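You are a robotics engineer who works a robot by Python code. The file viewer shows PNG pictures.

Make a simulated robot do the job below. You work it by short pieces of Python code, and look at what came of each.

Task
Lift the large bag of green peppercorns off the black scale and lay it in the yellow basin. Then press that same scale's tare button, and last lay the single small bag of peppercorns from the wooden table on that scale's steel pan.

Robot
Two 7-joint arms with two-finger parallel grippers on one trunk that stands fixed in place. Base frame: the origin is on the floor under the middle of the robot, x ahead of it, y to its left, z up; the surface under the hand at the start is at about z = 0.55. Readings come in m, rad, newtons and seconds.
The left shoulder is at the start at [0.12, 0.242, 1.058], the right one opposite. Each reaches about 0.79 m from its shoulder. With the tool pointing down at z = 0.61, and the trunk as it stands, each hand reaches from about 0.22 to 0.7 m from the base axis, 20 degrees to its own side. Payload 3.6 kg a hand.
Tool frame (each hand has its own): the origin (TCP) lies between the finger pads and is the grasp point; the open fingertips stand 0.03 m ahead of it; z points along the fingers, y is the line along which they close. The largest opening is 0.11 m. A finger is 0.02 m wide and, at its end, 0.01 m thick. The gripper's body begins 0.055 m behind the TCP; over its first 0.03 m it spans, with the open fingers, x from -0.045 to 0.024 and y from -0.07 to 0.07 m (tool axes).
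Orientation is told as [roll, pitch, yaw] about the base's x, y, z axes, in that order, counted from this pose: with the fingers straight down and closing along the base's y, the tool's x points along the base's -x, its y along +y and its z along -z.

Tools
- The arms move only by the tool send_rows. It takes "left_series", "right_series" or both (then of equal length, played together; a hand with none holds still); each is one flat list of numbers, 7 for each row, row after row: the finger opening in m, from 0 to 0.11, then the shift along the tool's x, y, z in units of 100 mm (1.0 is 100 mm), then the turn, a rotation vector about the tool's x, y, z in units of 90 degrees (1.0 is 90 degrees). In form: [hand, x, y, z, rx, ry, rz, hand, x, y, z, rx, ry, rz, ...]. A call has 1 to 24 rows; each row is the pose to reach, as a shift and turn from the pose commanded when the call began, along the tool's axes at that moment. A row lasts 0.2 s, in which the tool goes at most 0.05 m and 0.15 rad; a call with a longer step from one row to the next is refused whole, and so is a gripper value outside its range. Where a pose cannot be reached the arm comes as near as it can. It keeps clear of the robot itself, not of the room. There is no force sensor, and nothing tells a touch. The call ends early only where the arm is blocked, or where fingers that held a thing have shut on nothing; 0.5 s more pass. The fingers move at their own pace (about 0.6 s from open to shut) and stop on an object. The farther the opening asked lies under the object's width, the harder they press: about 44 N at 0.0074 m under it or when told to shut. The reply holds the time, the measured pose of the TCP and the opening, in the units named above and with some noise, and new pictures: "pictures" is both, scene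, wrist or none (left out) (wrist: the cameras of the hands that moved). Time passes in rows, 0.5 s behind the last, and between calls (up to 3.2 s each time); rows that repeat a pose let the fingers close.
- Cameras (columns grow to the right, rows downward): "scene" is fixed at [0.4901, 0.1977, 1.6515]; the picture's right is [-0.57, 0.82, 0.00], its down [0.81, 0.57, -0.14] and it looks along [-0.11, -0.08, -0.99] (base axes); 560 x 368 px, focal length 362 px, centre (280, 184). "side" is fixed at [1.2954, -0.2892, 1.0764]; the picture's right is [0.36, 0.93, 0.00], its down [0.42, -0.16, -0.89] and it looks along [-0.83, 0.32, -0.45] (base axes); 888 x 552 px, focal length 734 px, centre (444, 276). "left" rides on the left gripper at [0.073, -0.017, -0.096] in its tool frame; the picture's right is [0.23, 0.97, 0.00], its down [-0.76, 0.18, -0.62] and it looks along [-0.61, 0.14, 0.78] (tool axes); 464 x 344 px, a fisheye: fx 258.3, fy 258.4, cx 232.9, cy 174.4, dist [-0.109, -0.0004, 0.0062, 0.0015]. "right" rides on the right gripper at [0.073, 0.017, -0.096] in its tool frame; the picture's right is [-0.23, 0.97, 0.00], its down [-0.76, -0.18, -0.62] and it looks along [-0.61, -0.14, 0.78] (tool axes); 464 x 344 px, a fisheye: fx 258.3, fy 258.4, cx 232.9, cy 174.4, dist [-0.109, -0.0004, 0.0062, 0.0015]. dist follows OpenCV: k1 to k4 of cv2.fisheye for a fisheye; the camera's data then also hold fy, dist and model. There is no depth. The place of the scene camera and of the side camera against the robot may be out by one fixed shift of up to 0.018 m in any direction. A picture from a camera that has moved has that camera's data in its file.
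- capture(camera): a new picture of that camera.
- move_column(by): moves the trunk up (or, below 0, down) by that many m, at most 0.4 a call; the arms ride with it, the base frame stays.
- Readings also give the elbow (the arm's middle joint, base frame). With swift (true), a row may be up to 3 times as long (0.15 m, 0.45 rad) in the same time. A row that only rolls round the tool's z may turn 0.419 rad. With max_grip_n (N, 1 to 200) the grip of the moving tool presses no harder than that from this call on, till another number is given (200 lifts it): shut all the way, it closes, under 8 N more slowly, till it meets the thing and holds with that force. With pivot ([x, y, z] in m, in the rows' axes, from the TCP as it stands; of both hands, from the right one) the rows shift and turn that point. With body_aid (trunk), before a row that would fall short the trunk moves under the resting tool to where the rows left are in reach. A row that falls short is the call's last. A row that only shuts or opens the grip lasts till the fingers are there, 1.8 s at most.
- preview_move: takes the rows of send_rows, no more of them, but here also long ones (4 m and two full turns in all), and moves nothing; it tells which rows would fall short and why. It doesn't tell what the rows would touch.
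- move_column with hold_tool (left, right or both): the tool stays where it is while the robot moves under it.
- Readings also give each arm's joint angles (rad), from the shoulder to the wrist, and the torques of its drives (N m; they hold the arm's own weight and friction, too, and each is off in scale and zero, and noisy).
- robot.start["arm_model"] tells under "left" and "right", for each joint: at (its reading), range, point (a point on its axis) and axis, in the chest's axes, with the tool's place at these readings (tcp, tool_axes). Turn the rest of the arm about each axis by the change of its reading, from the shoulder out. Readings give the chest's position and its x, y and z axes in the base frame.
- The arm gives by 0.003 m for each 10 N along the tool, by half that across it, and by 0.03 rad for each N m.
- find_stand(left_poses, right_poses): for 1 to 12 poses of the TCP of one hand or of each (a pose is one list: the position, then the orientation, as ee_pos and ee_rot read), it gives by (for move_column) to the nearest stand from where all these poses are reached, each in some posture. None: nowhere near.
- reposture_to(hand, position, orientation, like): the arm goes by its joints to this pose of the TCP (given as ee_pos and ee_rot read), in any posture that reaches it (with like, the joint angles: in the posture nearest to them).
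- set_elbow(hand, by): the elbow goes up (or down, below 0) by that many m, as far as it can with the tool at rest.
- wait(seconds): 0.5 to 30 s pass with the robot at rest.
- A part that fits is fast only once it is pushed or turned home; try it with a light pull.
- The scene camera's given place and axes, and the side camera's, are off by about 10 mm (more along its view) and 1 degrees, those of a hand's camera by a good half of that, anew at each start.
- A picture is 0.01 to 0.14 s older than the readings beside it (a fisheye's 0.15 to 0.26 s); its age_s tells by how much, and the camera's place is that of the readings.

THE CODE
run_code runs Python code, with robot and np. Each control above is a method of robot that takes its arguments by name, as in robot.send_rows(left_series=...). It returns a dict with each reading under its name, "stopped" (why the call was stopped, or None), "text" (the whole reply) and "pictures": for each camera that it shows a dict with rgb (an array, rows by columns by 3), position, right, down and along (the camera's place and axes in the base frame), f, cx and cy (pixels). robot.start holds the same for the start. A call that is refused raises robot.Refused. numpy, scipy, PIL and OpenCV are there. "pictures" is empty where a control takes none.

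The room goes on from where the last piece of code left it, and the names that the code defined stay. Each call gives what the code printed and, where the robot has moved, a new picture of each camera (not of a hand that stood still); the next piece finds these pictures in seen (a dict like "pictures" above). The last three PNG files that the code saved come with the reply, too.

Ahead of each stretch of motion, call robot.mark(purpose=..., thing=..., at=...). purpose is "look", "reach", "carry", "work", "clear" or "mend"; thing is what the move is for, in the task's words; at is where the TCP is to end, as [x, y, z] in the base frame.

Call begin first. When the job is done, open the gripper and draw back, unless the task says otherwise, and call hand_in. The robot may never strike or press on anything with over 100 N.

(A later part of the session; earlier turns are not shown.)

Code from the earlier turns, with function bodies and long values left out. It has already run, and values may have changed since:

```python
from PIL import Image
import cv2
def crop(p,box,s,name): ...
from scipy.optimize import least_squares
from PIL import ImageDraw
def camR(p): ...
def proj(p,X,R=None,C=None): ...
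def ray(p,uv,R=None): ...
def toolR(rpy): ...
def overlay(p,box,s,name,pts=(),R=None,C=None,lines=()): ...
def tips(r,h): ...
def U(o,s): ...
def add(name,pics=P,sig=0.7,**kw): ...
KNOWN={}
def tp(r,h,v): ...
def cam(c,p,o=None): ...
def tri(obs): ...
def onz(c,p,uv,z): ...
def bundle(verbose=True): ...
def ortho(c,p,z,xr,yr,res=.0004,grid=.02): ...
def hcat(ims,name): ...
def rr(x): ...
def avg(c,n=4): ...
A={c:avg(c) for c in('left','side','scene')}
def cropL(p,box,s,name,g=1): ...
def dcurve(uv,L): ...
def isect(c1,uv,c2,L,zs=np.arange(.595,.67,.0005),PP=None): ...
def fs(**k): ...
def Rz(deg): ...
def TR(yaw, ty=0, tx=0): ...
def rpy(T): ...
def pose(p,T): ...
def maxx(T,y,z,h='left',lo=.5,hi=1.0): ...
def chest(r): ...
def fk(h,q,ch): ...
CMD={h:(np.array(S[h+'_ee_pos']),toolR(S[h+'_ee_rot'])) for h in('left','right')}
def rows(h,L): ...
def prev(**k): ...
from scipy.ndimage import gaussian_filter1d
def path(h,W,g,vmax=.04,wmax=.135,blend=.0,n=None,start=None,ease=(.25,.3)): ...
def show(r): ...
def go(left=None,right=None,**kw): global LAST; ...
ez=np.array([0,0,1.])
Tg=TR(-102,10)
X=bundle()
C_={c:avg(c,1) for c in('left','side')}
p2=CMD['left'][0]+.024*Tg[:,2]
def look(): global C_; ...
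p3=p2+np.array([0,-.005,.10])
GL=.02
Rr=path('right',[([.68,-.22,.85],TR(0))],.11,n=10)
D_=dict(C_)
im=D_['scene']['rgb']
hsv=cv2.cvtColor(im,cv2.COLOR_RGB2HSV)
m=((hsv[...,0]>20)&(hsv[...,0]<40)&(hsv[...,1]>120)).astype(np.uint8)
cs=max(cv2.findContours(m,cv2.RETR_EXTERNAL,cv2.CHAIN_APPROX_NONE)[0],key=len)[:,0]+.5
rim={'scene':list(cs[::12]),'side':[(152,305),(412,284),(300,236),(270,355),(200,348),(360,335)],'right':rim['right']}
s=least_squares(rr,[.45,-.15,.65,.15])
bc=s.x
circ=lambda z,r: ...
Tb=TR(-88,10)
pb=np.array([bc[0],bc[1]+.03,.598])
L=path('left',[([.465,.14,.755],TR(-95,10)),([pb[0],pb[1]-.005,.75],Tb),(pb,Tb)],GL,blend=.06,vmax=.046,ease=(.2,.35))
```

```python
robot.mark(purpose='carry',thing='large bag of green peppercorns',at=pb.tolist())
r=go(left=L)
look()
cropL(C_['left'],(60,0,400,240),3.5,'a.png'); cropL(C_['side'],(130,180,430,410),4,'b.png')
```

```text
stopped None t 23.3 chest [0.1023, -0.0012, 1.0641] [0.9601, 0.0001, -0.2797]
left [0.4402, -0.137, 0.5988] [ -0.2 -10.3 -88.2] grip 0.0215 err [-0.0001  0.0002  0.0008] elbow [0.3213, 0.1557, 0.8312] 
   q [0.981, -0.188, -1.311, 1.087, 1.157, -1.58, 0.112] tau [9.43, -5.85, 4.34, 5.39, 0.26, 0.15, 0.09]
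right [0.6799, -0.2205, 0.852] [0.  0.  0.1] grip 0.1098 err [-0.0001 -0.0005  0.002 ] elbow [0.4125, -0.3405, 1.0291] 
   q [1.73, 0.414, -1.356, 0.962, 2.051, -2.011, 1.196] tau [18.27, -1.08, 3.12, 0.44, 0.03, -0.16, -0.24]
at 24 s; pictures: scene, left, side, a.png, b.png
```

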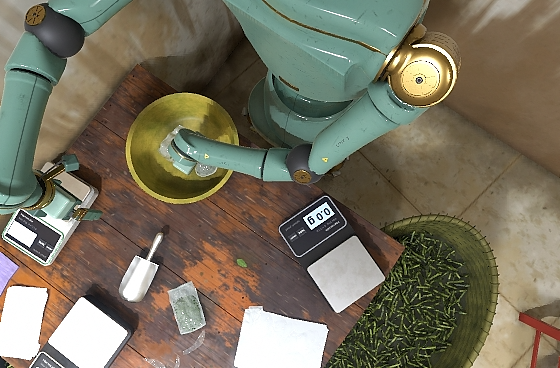

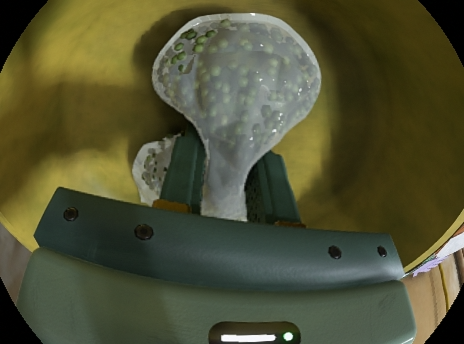

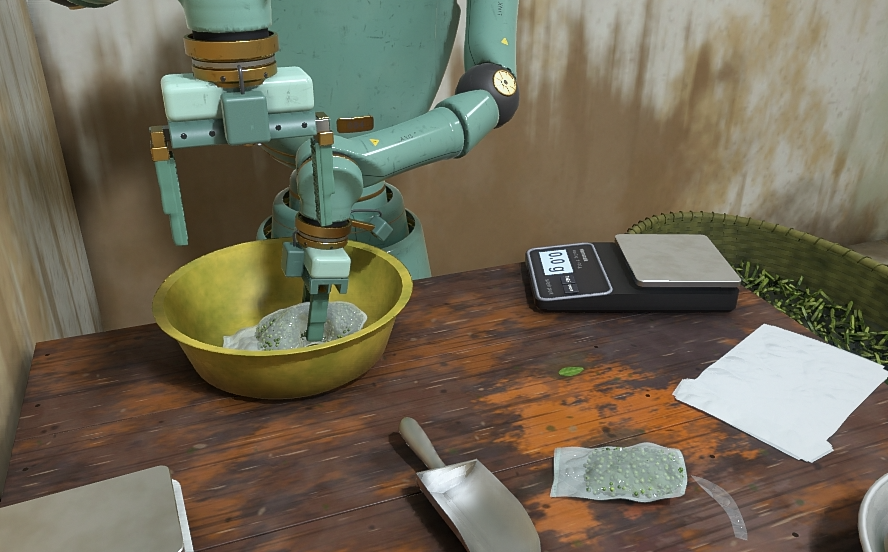

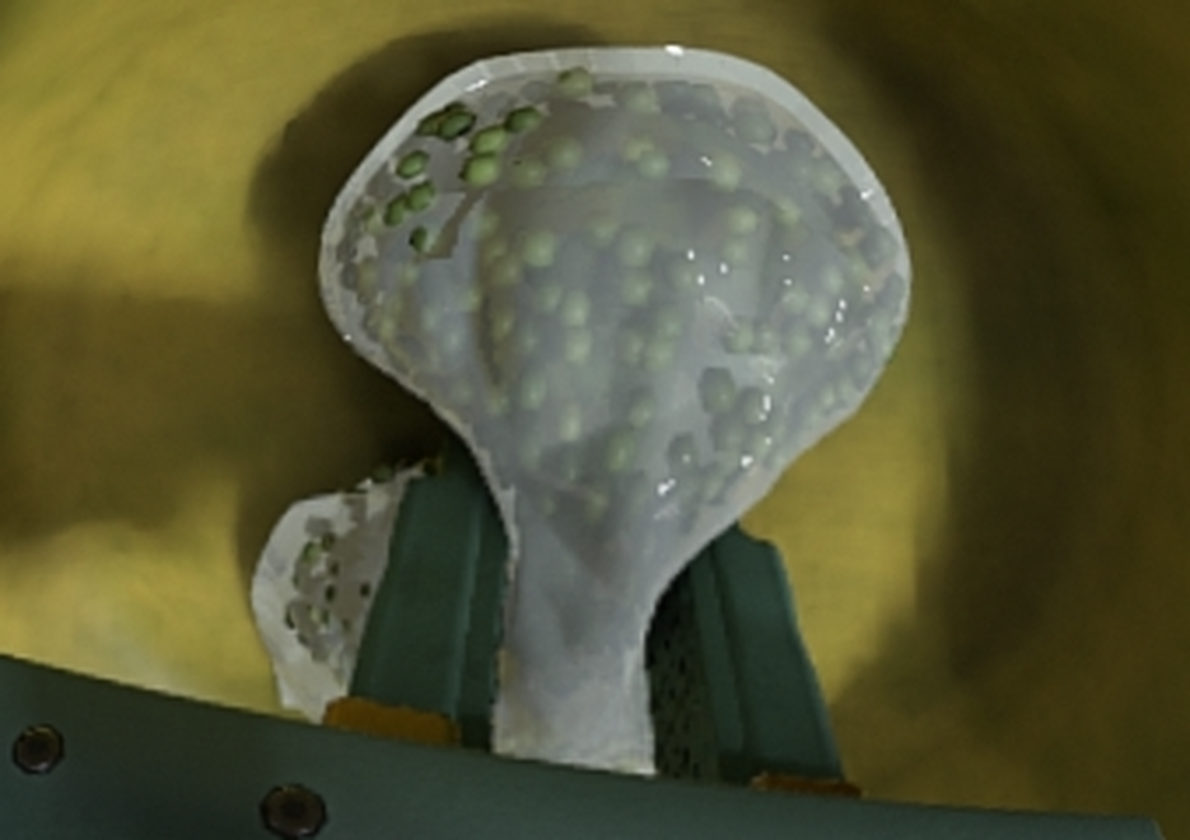

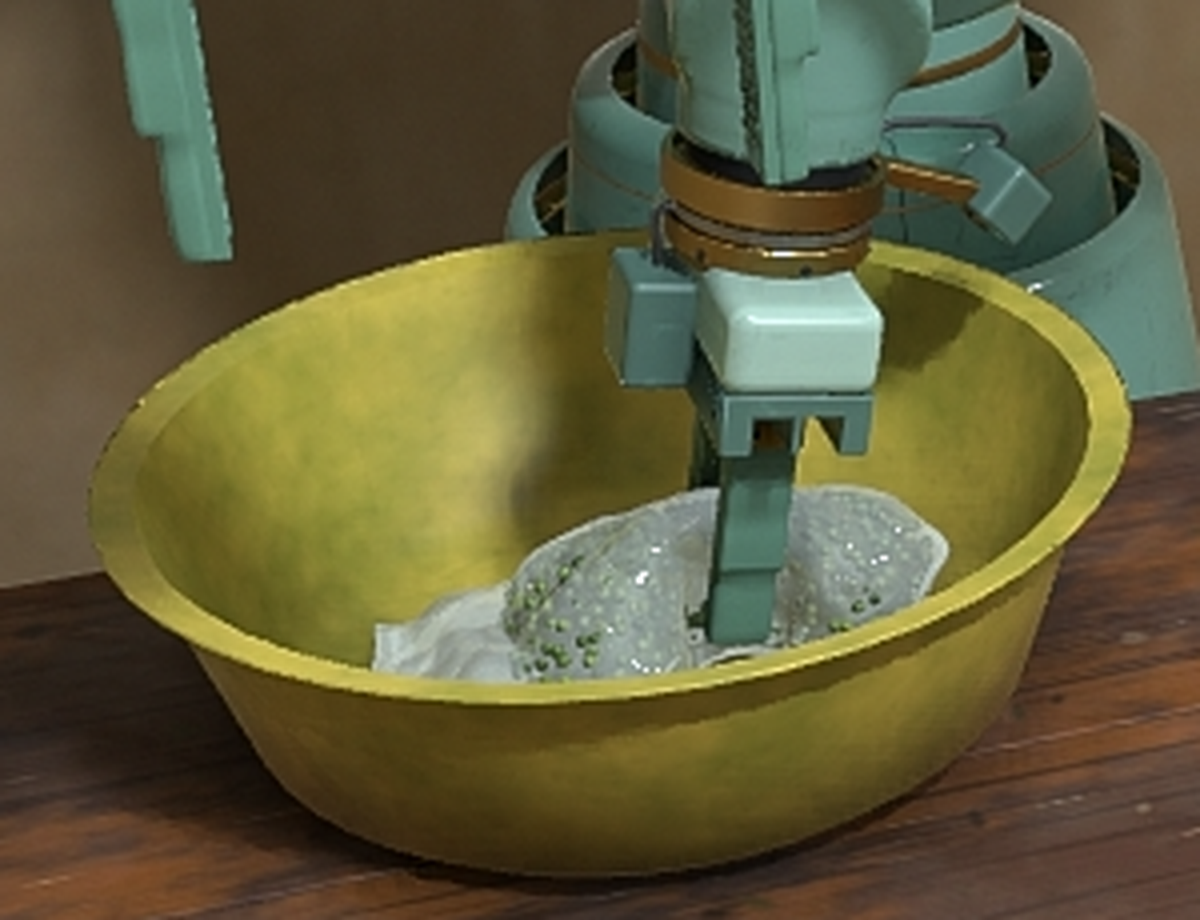

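```python
pu=pb-.115*Tb[:,2]
robot.mark(purpose='clear',thing='large bag of green peppercorns',at=pu.tolist())
r=go(left=[(pb,Tb,.11)]+path('left',[(pu,Tb)],.11,vmax=.035,ease=(.45,.25)))
look()
cropL(C_['side'],(130,180,430,410),4,'b.png')
def ortho2(c,p,o,e1,e2,half=.04,res=.00012):
    a=np.arange(-half,half,res); G=o+a[None,:,None]*e1+a[:,None,None]*e2
    uv=proj(p,G.reshape(-1,3),*cam(c,p)).reshape(len(a),len(a),2).astype(np.float32)-.5
    im=Image.fromarray((255*(cv2.remap(p['rgb'],uv[...,0],uv[...,1],cv2.INTER_CUBIC)/255.)**.7).astype(np.uint8)); d=ImageDraw.Draw(im,'RGBA')
    for t in np.arange(-half,half,.01):
        k=(t+half)/res; al=140 if abs(t)<1e-6 else 45
        d.line([0,k,im.width,k],fill=(255,0,0,al)); d.line([k,0,k,im.height],fill=(255,0,0,al))
    return im
e1=X['D3']+X['D4']-X['D1']-X['D2']; e1[2]=0; e1/=np.linalg.norm(e1)
e2=X['D1']+X['D4']-X['D2']-X['D3']; e2-=e1*(e1@e2); e2/=np.linalg.norm(e2); nn=np.cross(e2,e1); print(e1,e2,nn)
hcat([ortho2('left',A['left'],X['tare'],e1,e2),ortho2('side',A['side'],X['tare'],e1,e2)],'a.png')
```

```text
stopped None t 26.1 chest [0.1024, -0.0012, 1.064] [0.96, 0.0, -0.2798]
left [0.4394, -0.1175, 0.7093] [ -0.3 -10.1 -87.9] grip 0.1101 err [-0.0002 -0.0003 -0.002 ] elbow [0.348, 0.1879, 0.8489] 
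   q [1.087, -0.084, -1.23, 1.48, 1.447, -2.0, 0.456] tau [11.35, -4.39, 5.45, 4.3, 0.24, 0.0, 0.07]
right [0.6799, -0.2206, 0.8519] [0.  0.  0.1] grip 0.1098 err [-0.0001 -0.0006  0.0019] elbow [0.4125, -0.3405, 1.0291] 
   q [1.73, 0.414, -1.356, 0.962, 2.051, -2.011, 1.196] tau [18.52, -0.12, 3.28, 0.99, 0.03, -0.15, -0.21]
[ 0.93279184 -0.36041558  0.        ] [-0.35785613 -0.92616773 -0.11896354] [-0.04287631 -0.11096822  0.99289862]
at 26 s; pictures: scene, left, side, b.png, a.png
```

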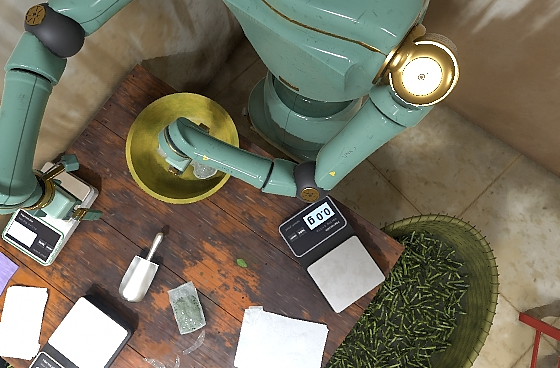

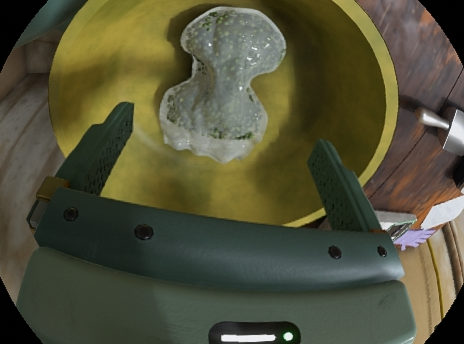

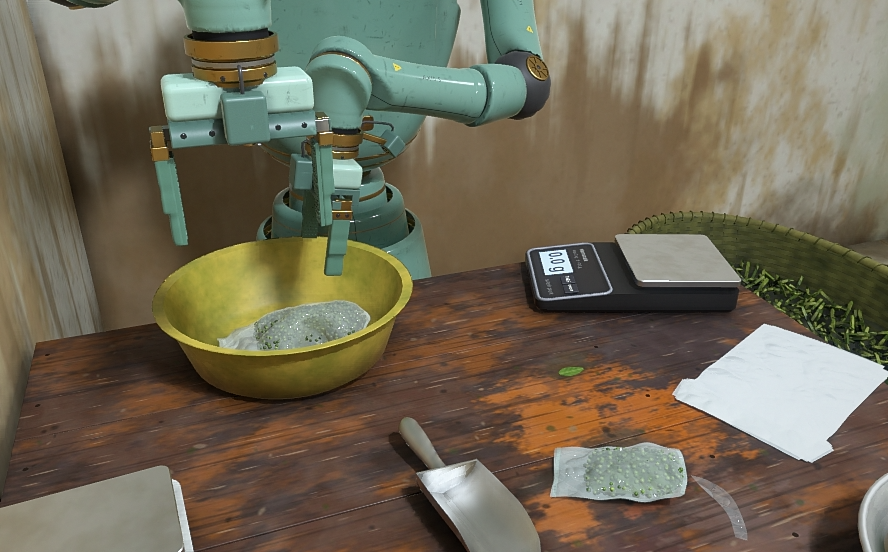

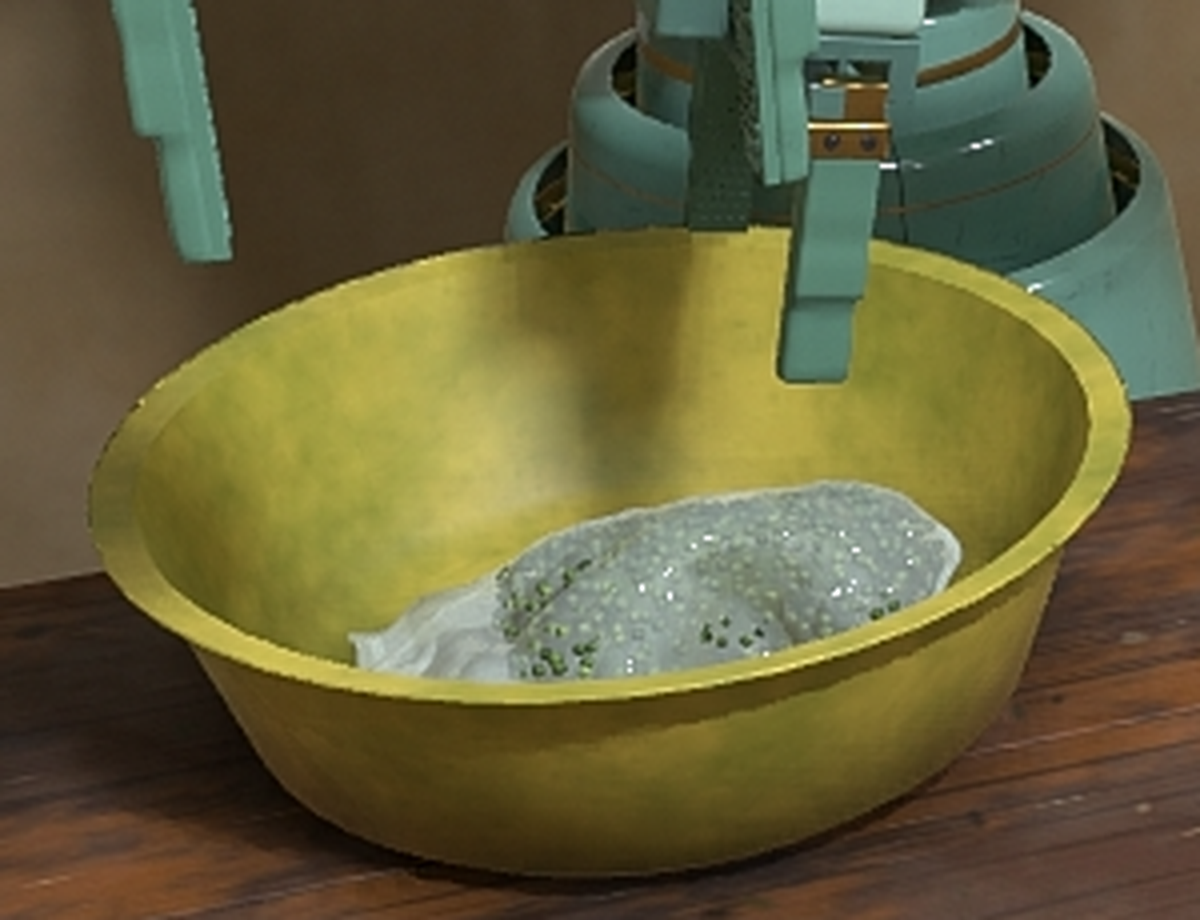

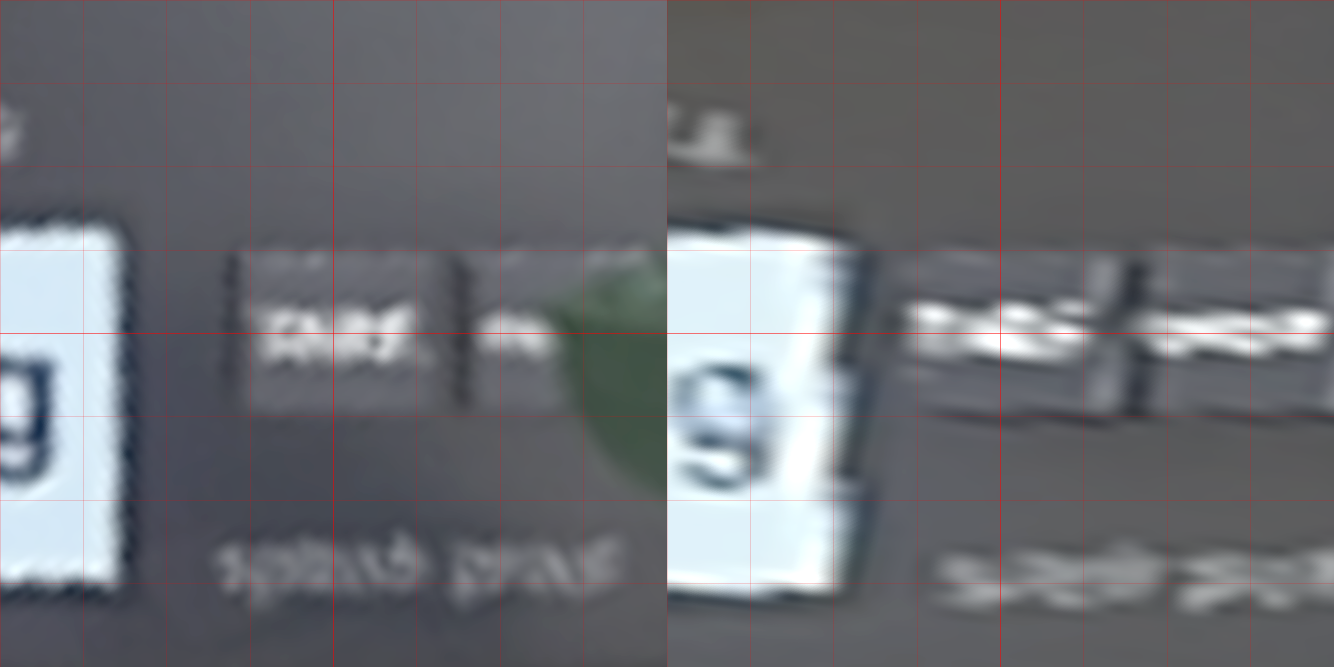

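```python
Tt=TR(-111.1,5)
kc=X['tare']-.001*e1-.002*e2
pt=kc-Tt@np.array([.009,0,.03]); ph=pt-.028*Tt[:,2]
L=path('left',[([.44,.05,.712],TR(-100,7.5)),(ph+np.array([0,-.015,.04]),Tt),(ph,Tt)],(.11,0,0,.55),blend=.07,vmax=.046)
print(len(L),prev(left=L),pt)
robot.mark(purpose='reach',thing="black scale's tare button",at=pt.tolist())
r=go(left=L)
look(); E_=dict(C_)
cropL(C_['left'],(100,40,360,220),5,'a.png',.7); cropL(C_['side'],(520,220,640,320),9,'b.png',.7)
hcat([ortho2('left',C_['left'],X['tare'],e1,e2),ortho2('side',C_['side'],X['tare'],e1,e2)],'c.png')
```

```text
12 every row is in reach [0.43666048 0.23604651 0.61385083]
stopped None t 28.9 chest [0.1025, -0.0011, 1.0635] [0.9599, 0.0, -0.2804]
left [0.4385, 0.2369, 0.6422] [  -0.1   -4.9 -111. ] grip 0.054 err [ 0.001  -0.0014  0.0005] elbow [0.2394, 0.4558, 0.8691] 
   q [0.782, 0.84, -0.967, 1.909, 1.497, -1.777, -0.518] tau [7.89, 5.31, 6.34, 3.67, 0.27, 0.05, 0.02]
right [0.6798, -0.2204, 0.8521] [0.  0.  0.1] grip 0.1098 err [-0.0002 -0.0004  0.0021] elbow [0.4172, -0.3429, 1.0286] 
   q [1.731, 0.414, -1.356, 0.963, 2.053, -2.012, 1.199] tau [18.5, -0.37, 3.14, 0.93, 0.02, -0.12, -0.26]
at 29 s; pictures: scene, left, side, a.png, b.png, c.png
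```

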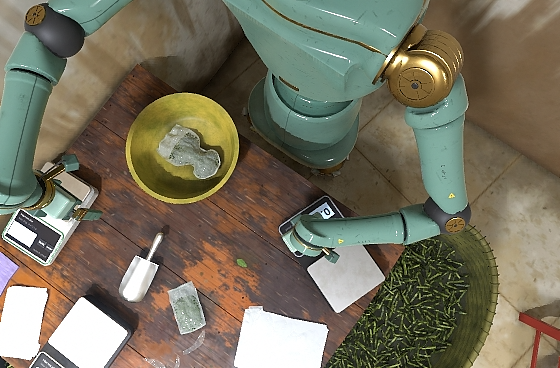

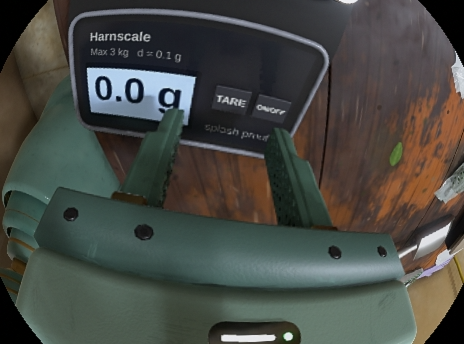

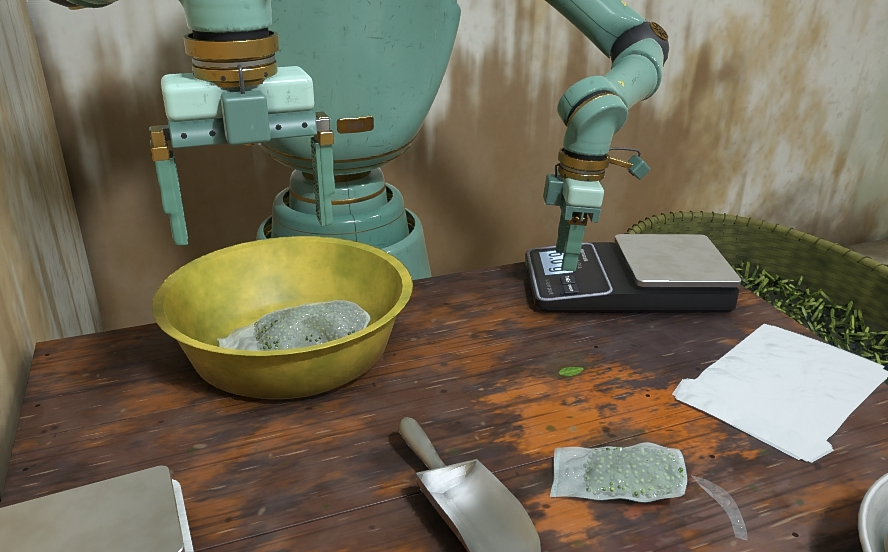

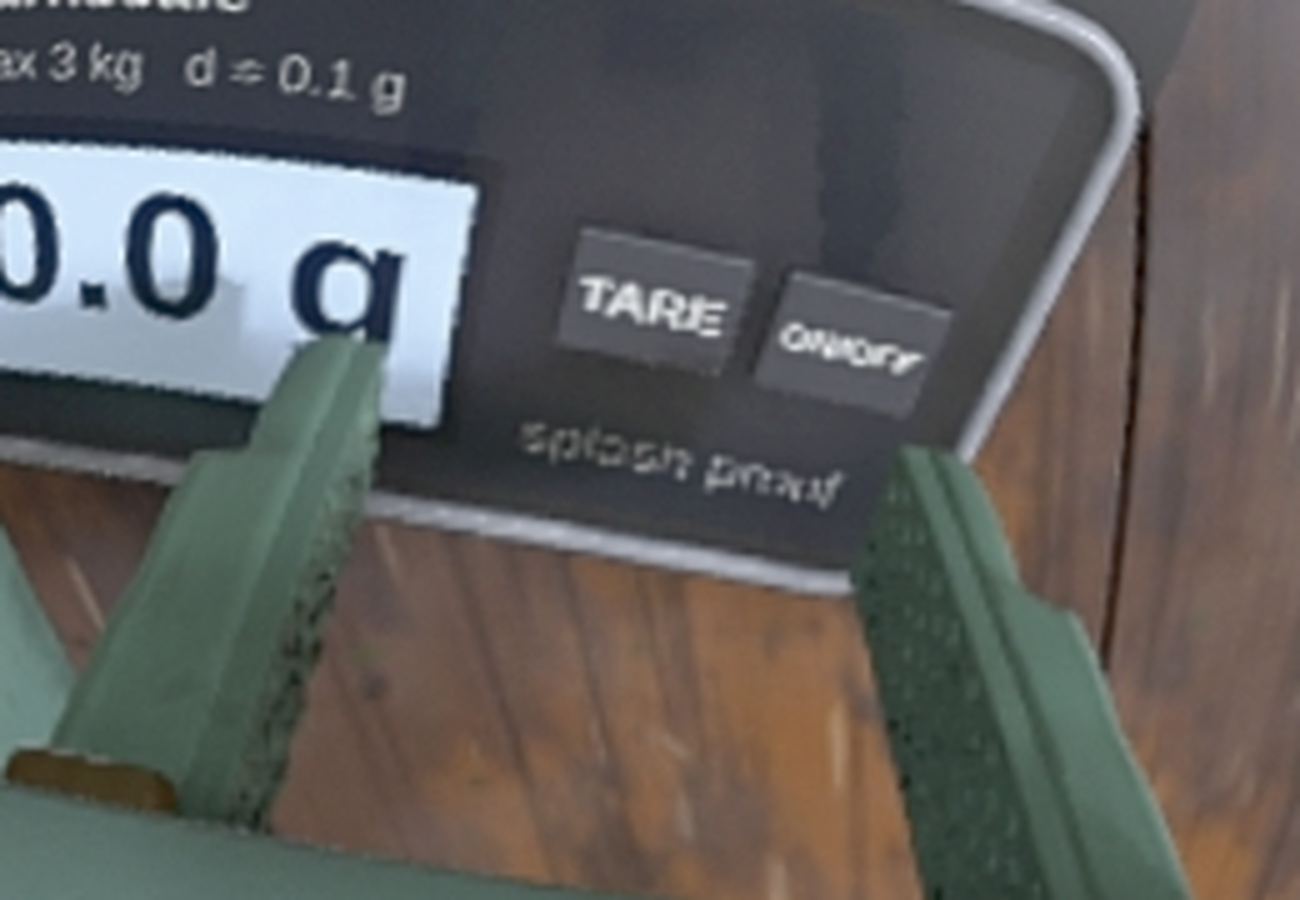

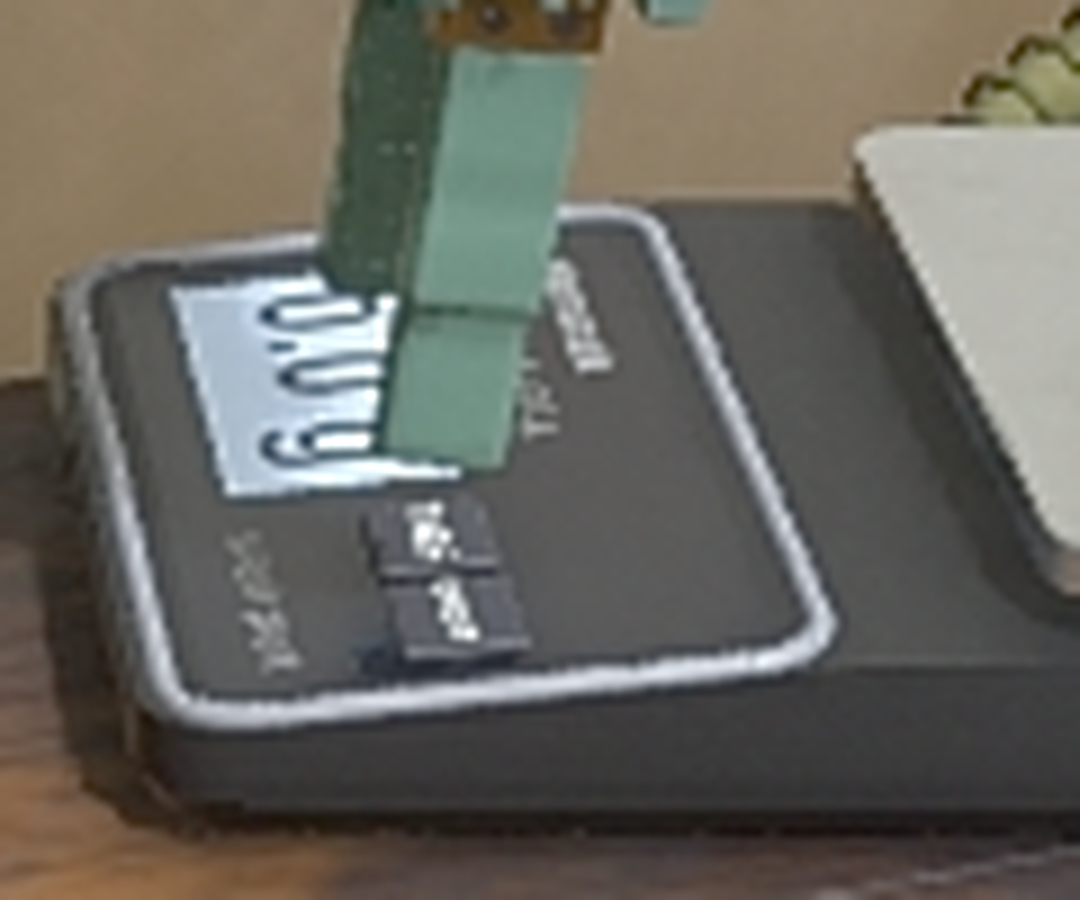

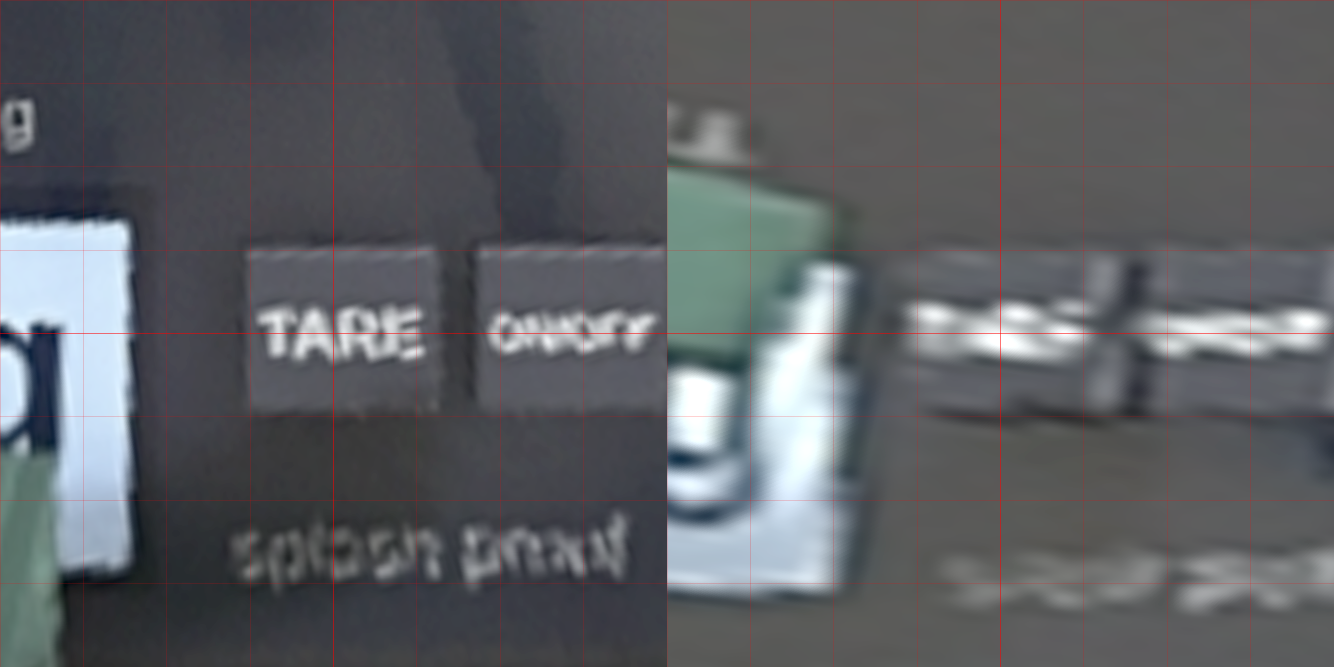

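```python
look(); F_=dict(C_)
cropL(C_['left'],(100,40,360,220),5,'a.png',.7); cropL(C_['side'],(520,220,640,320),9,'b.png',.7)
hcat([ortho2('left',C_['left'],X['tare'],e1,e2),ortho2('side',C_['side'],X['tare'],e1,e2)],'c.png')
print(E_['left']['position'],F_['left']['position'])
```

```text
[0.4514 0.3188 0.73  ] [0.4525 0.3185 0.7305]
at 31 s; pictures: a.png, b.png, c.png
```

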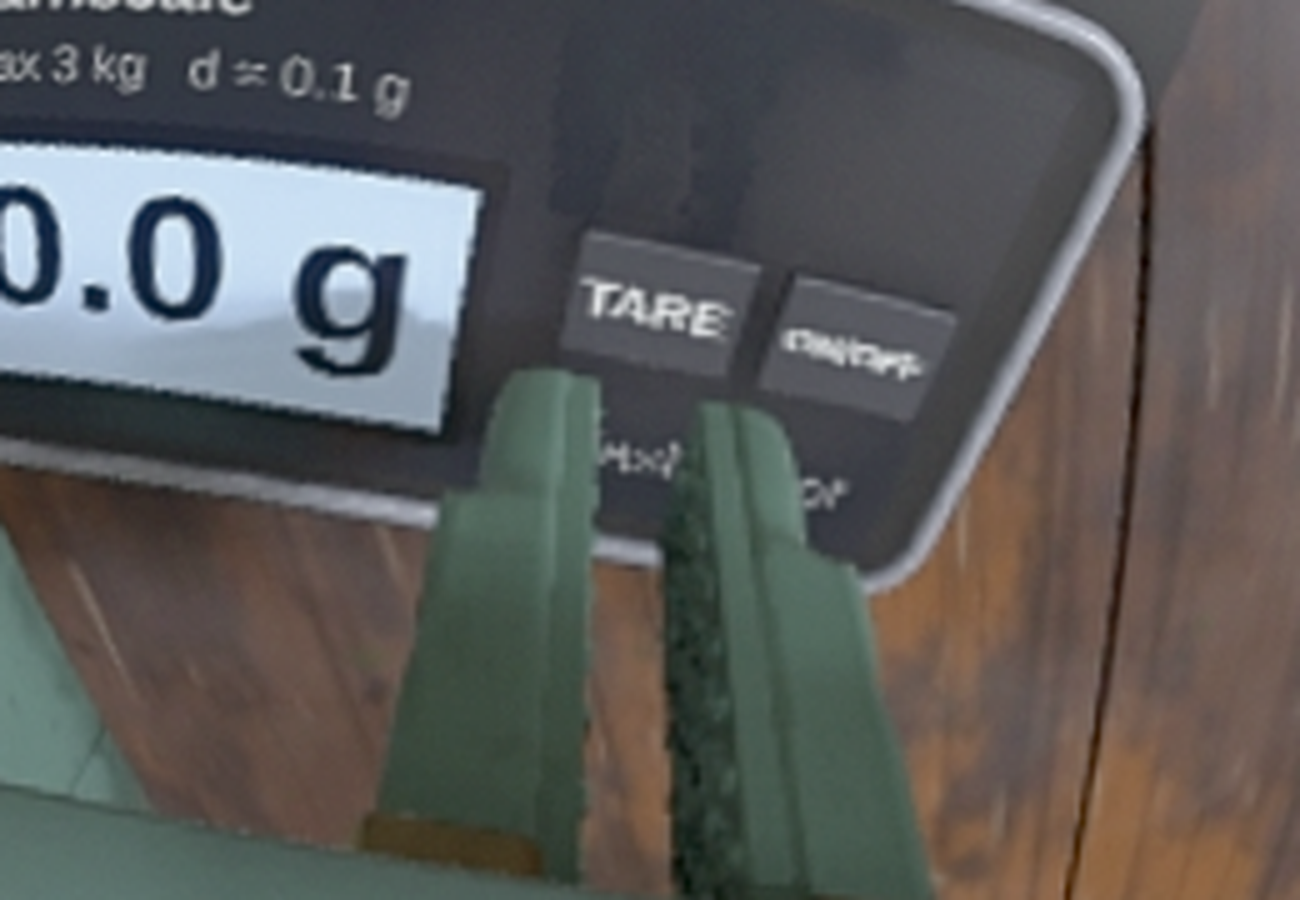

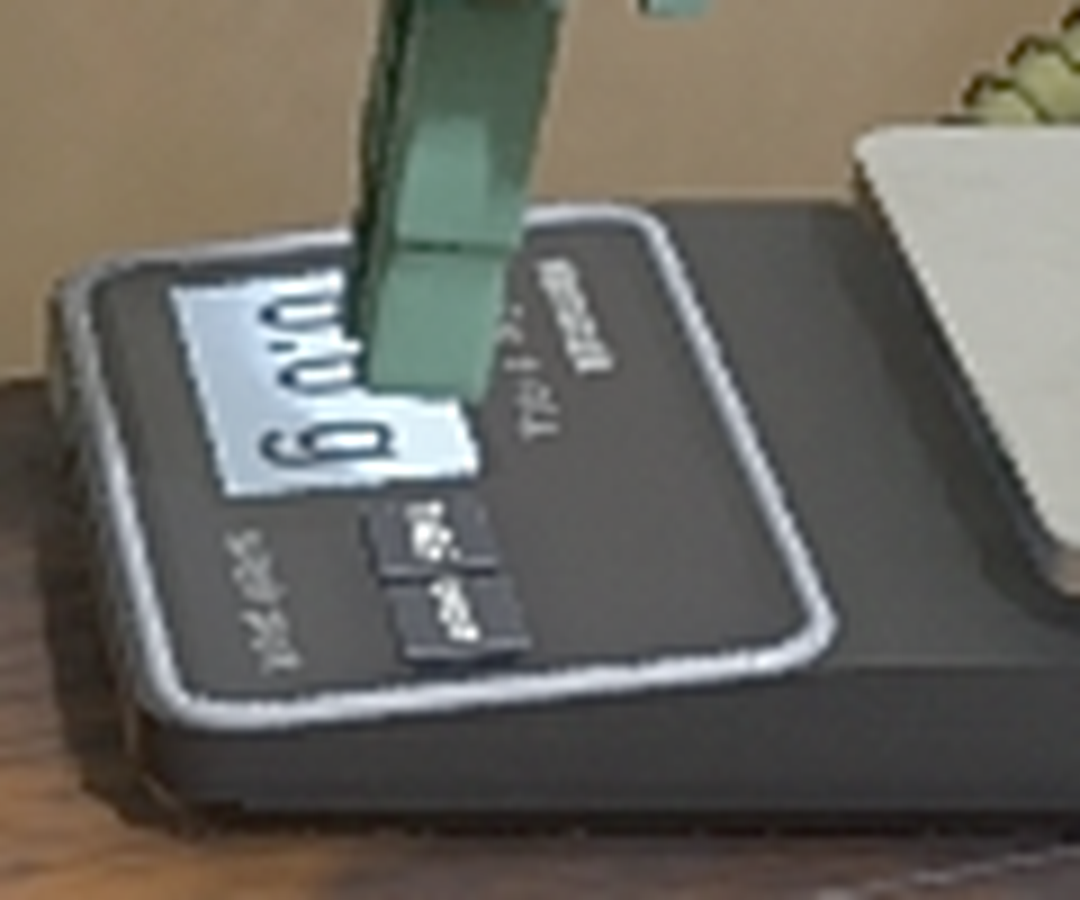

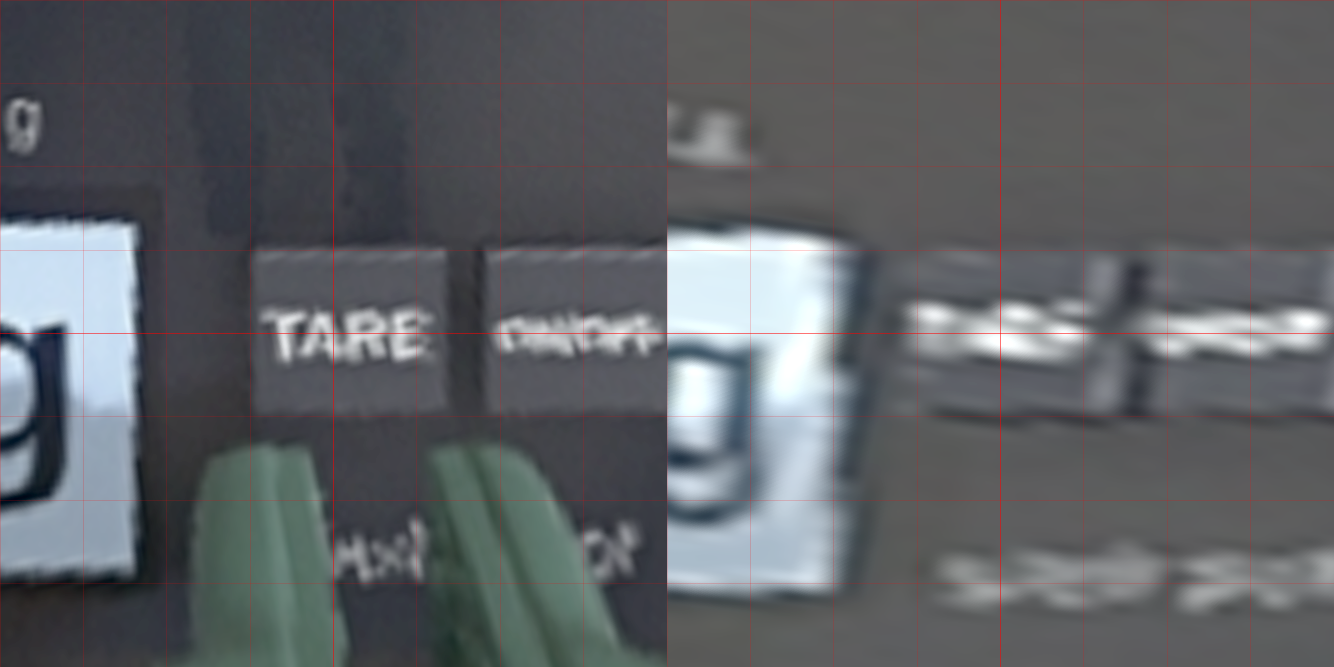

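```python
lE=U((100,40),5); sE=U((520,220),9)
add('D3',E_,left=lE(479,184),sig=.5); add('D4',E_,left=lE(438,430),sig=.5)
add('k1',E_,left=lE(581,226),side=sE(481,501),sig=.5); add('k2',E_,left=lE(755,259),side=sE(499,563),sig=.5)
add('k3',E_,left=lE(722,374),side=sE(385,567),sig=.6); add('k4',E_,left=lE(556,344),side=sE(368,507),sig=.6)
add('k5',E_,left=lE(953,311),side=sE(525,640),sig=.6)
KNOWN['fE']=tp(r,'left',[0,.027+.009,.03]); add('fE',E_,side=sE(444,463),sig=.7)
X2=bundle(False); print({k:X2[k].round(4) for k in('k1','k2','k3','k4','k5','tare','D3','D4','leaf')})
kcen=sum(X2[k] for k in('k1','k2','k3','k4'))/4; print(kcen,(kcen-X2['D3'])@nn, proj(E_['side'],KNOWN['fE'],*cam('side',E_['side'])),sE(444,463))
look(); cropL(C_['left'],(100,40,360,220),4,'a.png',.7)
```

```text
{'k1': array([0.4326, 0.2528, 0.5831]), 'k2': array([0.4541, 0.2448, 0.5828]), 'k3': array([0.4479, 0.2272, 0.5822]), 'k4': array([0.4263, 0.2352, 0.5822]), 'k5': array([0.48  , 0.2347, 0.5831]), 'tare': array([0.4394, 0.2396, 0.5826]), 'D3': array([0.4203, 0.2602, 0.5813]), 'D4': array([0.4053, 0.2204, 0.5764]), 'leaf': array([0.6135, 0.15  , 0.5497])}
[0.44020604 0.2399738  0.58256752] 0.002621480612913165 [[569.05979789 271.62772506]] (569.3333333333334, 271.44444444444446)
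at 31 s; pictures: a.png
```

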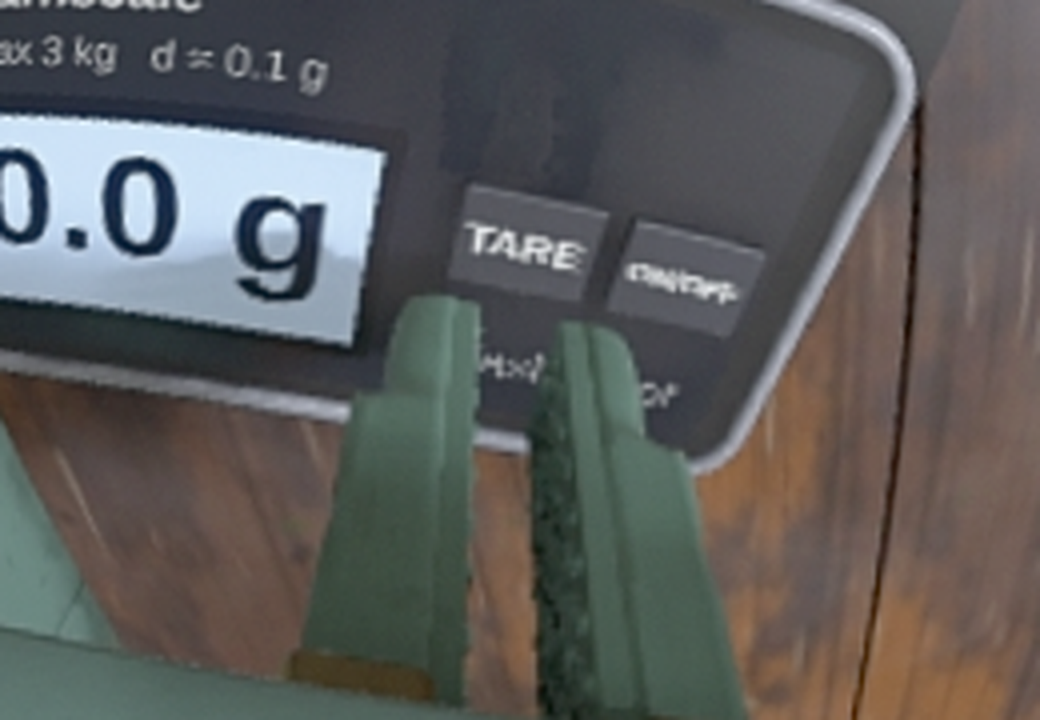

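```python
kc=kcen-.002*e1-.0005*e2
pt=kc-Tt@np.array([.009,0,.03]); pp=pt-.0045*ez
L=path('left',[(pt+.006*ez,Tt),(pp,Tt)],0,n=7,ease=(.3,.6))
robot.mark(purpose='work',thing="black scale's tare button",at=pp.tolist())
r=go(left=L,max_grip_n=200)
look(); G_=dict(C_); print(pt,pp)
cropL(C_['left'],(40,40,360,220),4,'a.png',.7); cropL(C_['side'],(520,220,640,320),9,'b.png',.7)
```

```text
stopped None t 33.0 chest [0.1007, -0.0012, 1.0638] [0.9603, 0.0001, -0.2791]
left [0.4351, 0.2357, 0.6116] [  -0.2   -4.9 -111. ] grip 0.0 err [-0.0011  0.0005  0.0028] elbow [0.2371, 0.4469, 0.8519] 
   q [0.721, 0.789, -0.951, 1.827, 1.41, -1.717, -0.588] tau [5.81, 6.36, 4.55, 2.62, -0.1, -0.19, 0.06]
right [0.6791, -0.2212, 0.8522] [0.  0.  0.1] grip 0.1098 err [-0.0009 -0.0012  0.0022] elbow [0.4165, -0.3379, 1.0275] 
   q [1.73, 0.414, -1.356, 0.962, 2.051, -2.011, 1.196] tau [18.32, -0.58, 3.36, 1.07, 0.05, -0.17, -0.19]
[0.43623302 0.23523246 0.61329725] [0.43623302 0.23523246 0.60879725]
at 33 s; pictures: scene, left, side, a.png, b.png
```

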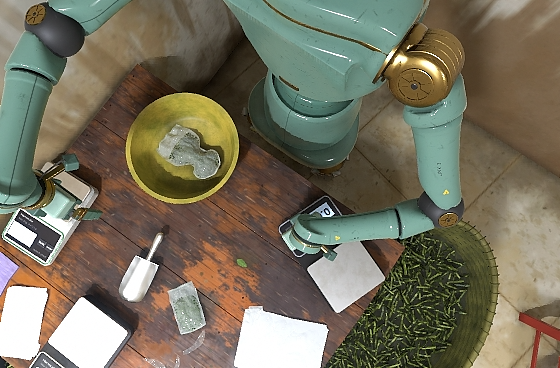

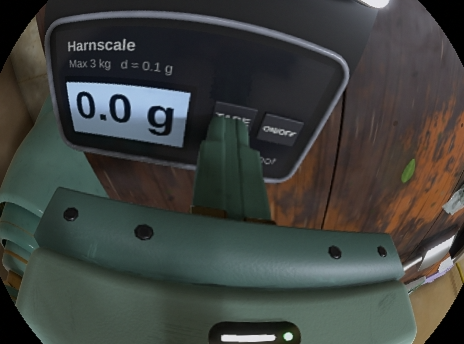

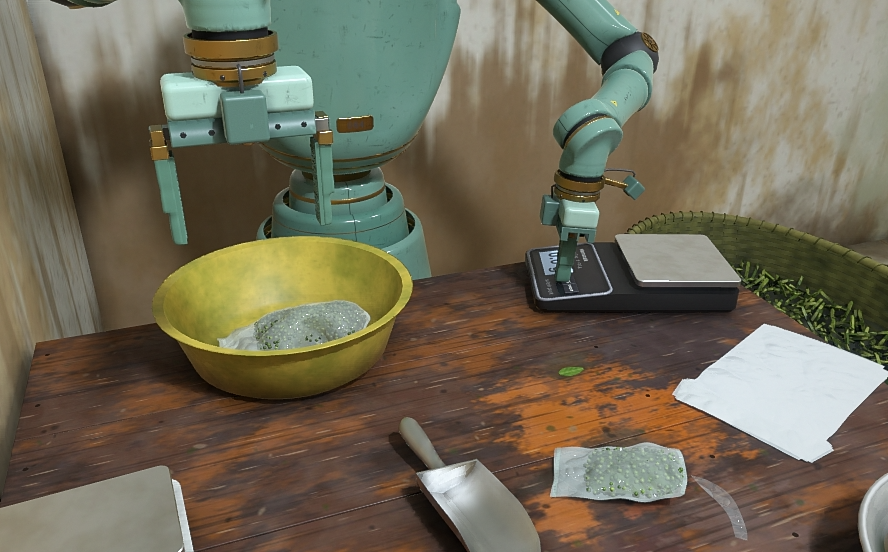

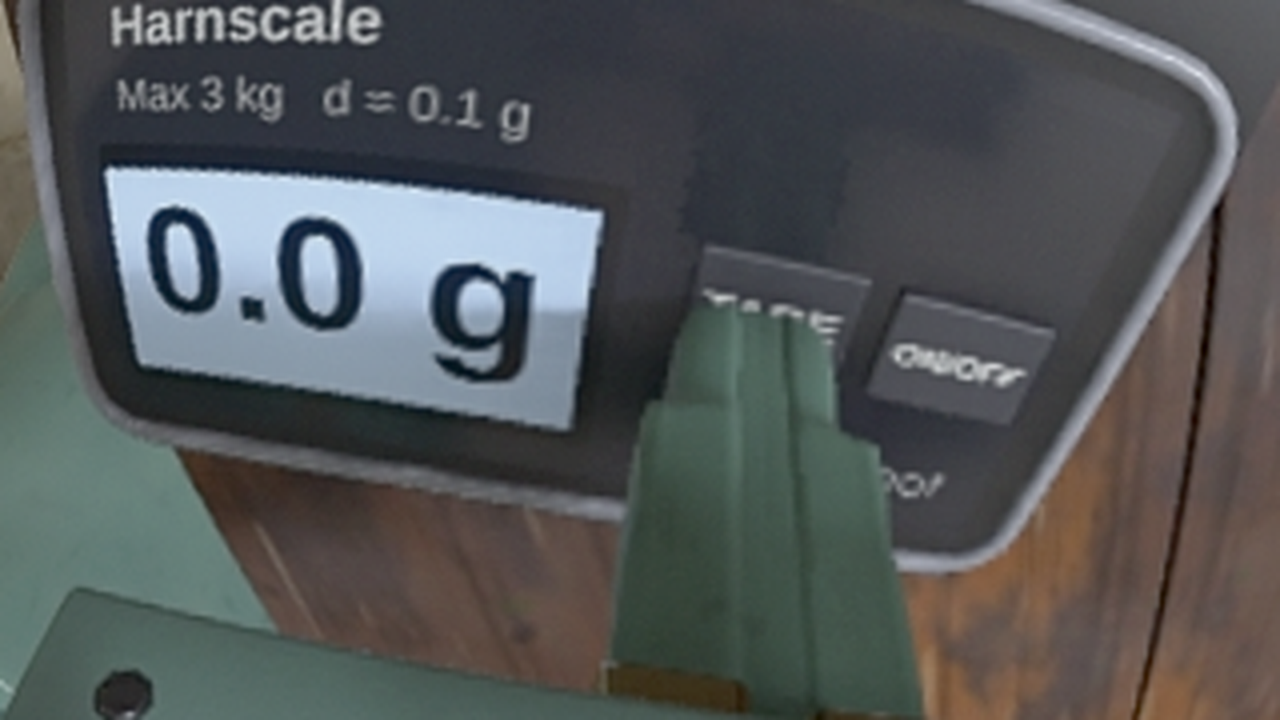

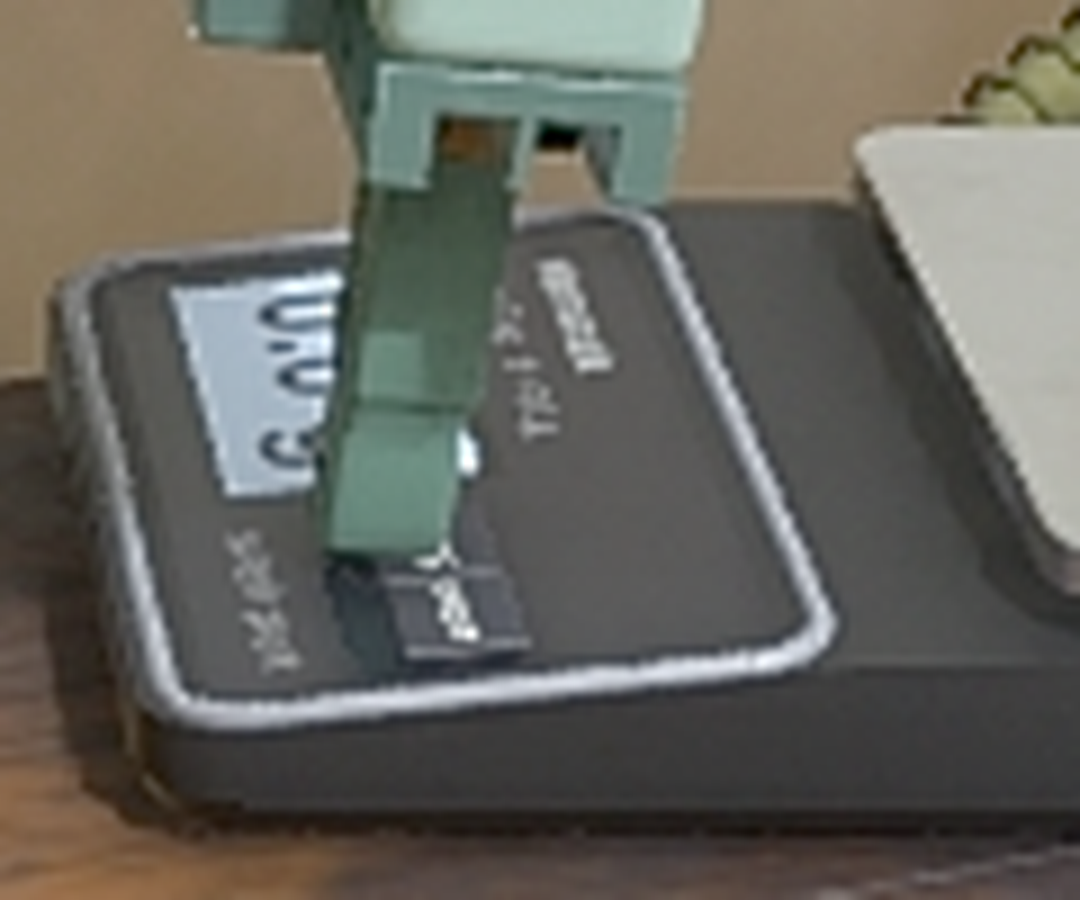

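```python
G_={c:avg(c,4) for c in('left','side')}
e2h=np.cross(e1,ez); print(e2h)
hcat([ortho2('left',F_['left'],kcen+.012*e1,e1,e2h,half=.03,res=.0001),ortho2('left',G_['left'],kcen+.012*e1,e1,e2h,half=.03,res=.0001)],'a.png')
hcat([cropL(q['side'],(552,268,586,300),20,None,.6) for q in(A,G_)],'b.png')
def prof(p,a0,a1):
    bs=np.arange(-.014,-.005,.00005); as_=np.arange(a0,a1,.0002)
    G=kcen+as_[None,:,None]*e1+bs[:,None,None]*e2h
    uv=proj(p,G.reshape(-1,3),*cam('left',p)).reshape(len(bs),len(as_),2).astype(np.float32)-.5
    v=cv2.remap(p['rgb'].astype(np.float32).mean(2),uv[...,0],uv[...,1],cv2.INTER_CUBIC).mean(1)
    return bs[np.argmax(gaussian_filter1d(v,3))]
for n,q in(('E',E_),('F',F_),('G',G_)):
    print(n,[round(prof(q['left'],a,a+.009)*1000,2) for a in(-.009,0,.019,.028)])
```

```text
[-0.36041558 -0.93279184  0.        ]
E [np.float64(-8.15), np.float64(-8.15), np.float64(-8.35), np.float64(-8.4)]
F [np.float64(-8.05), np.float64(-8.05), np.float64(-8.15), np.float64(-8.25)]
G [np.float64(-10.05), np.float64(-10.1), np.float64(-9.15), np.float64(-9.15)]
at 33 s; pictures: a.png, b.png
```

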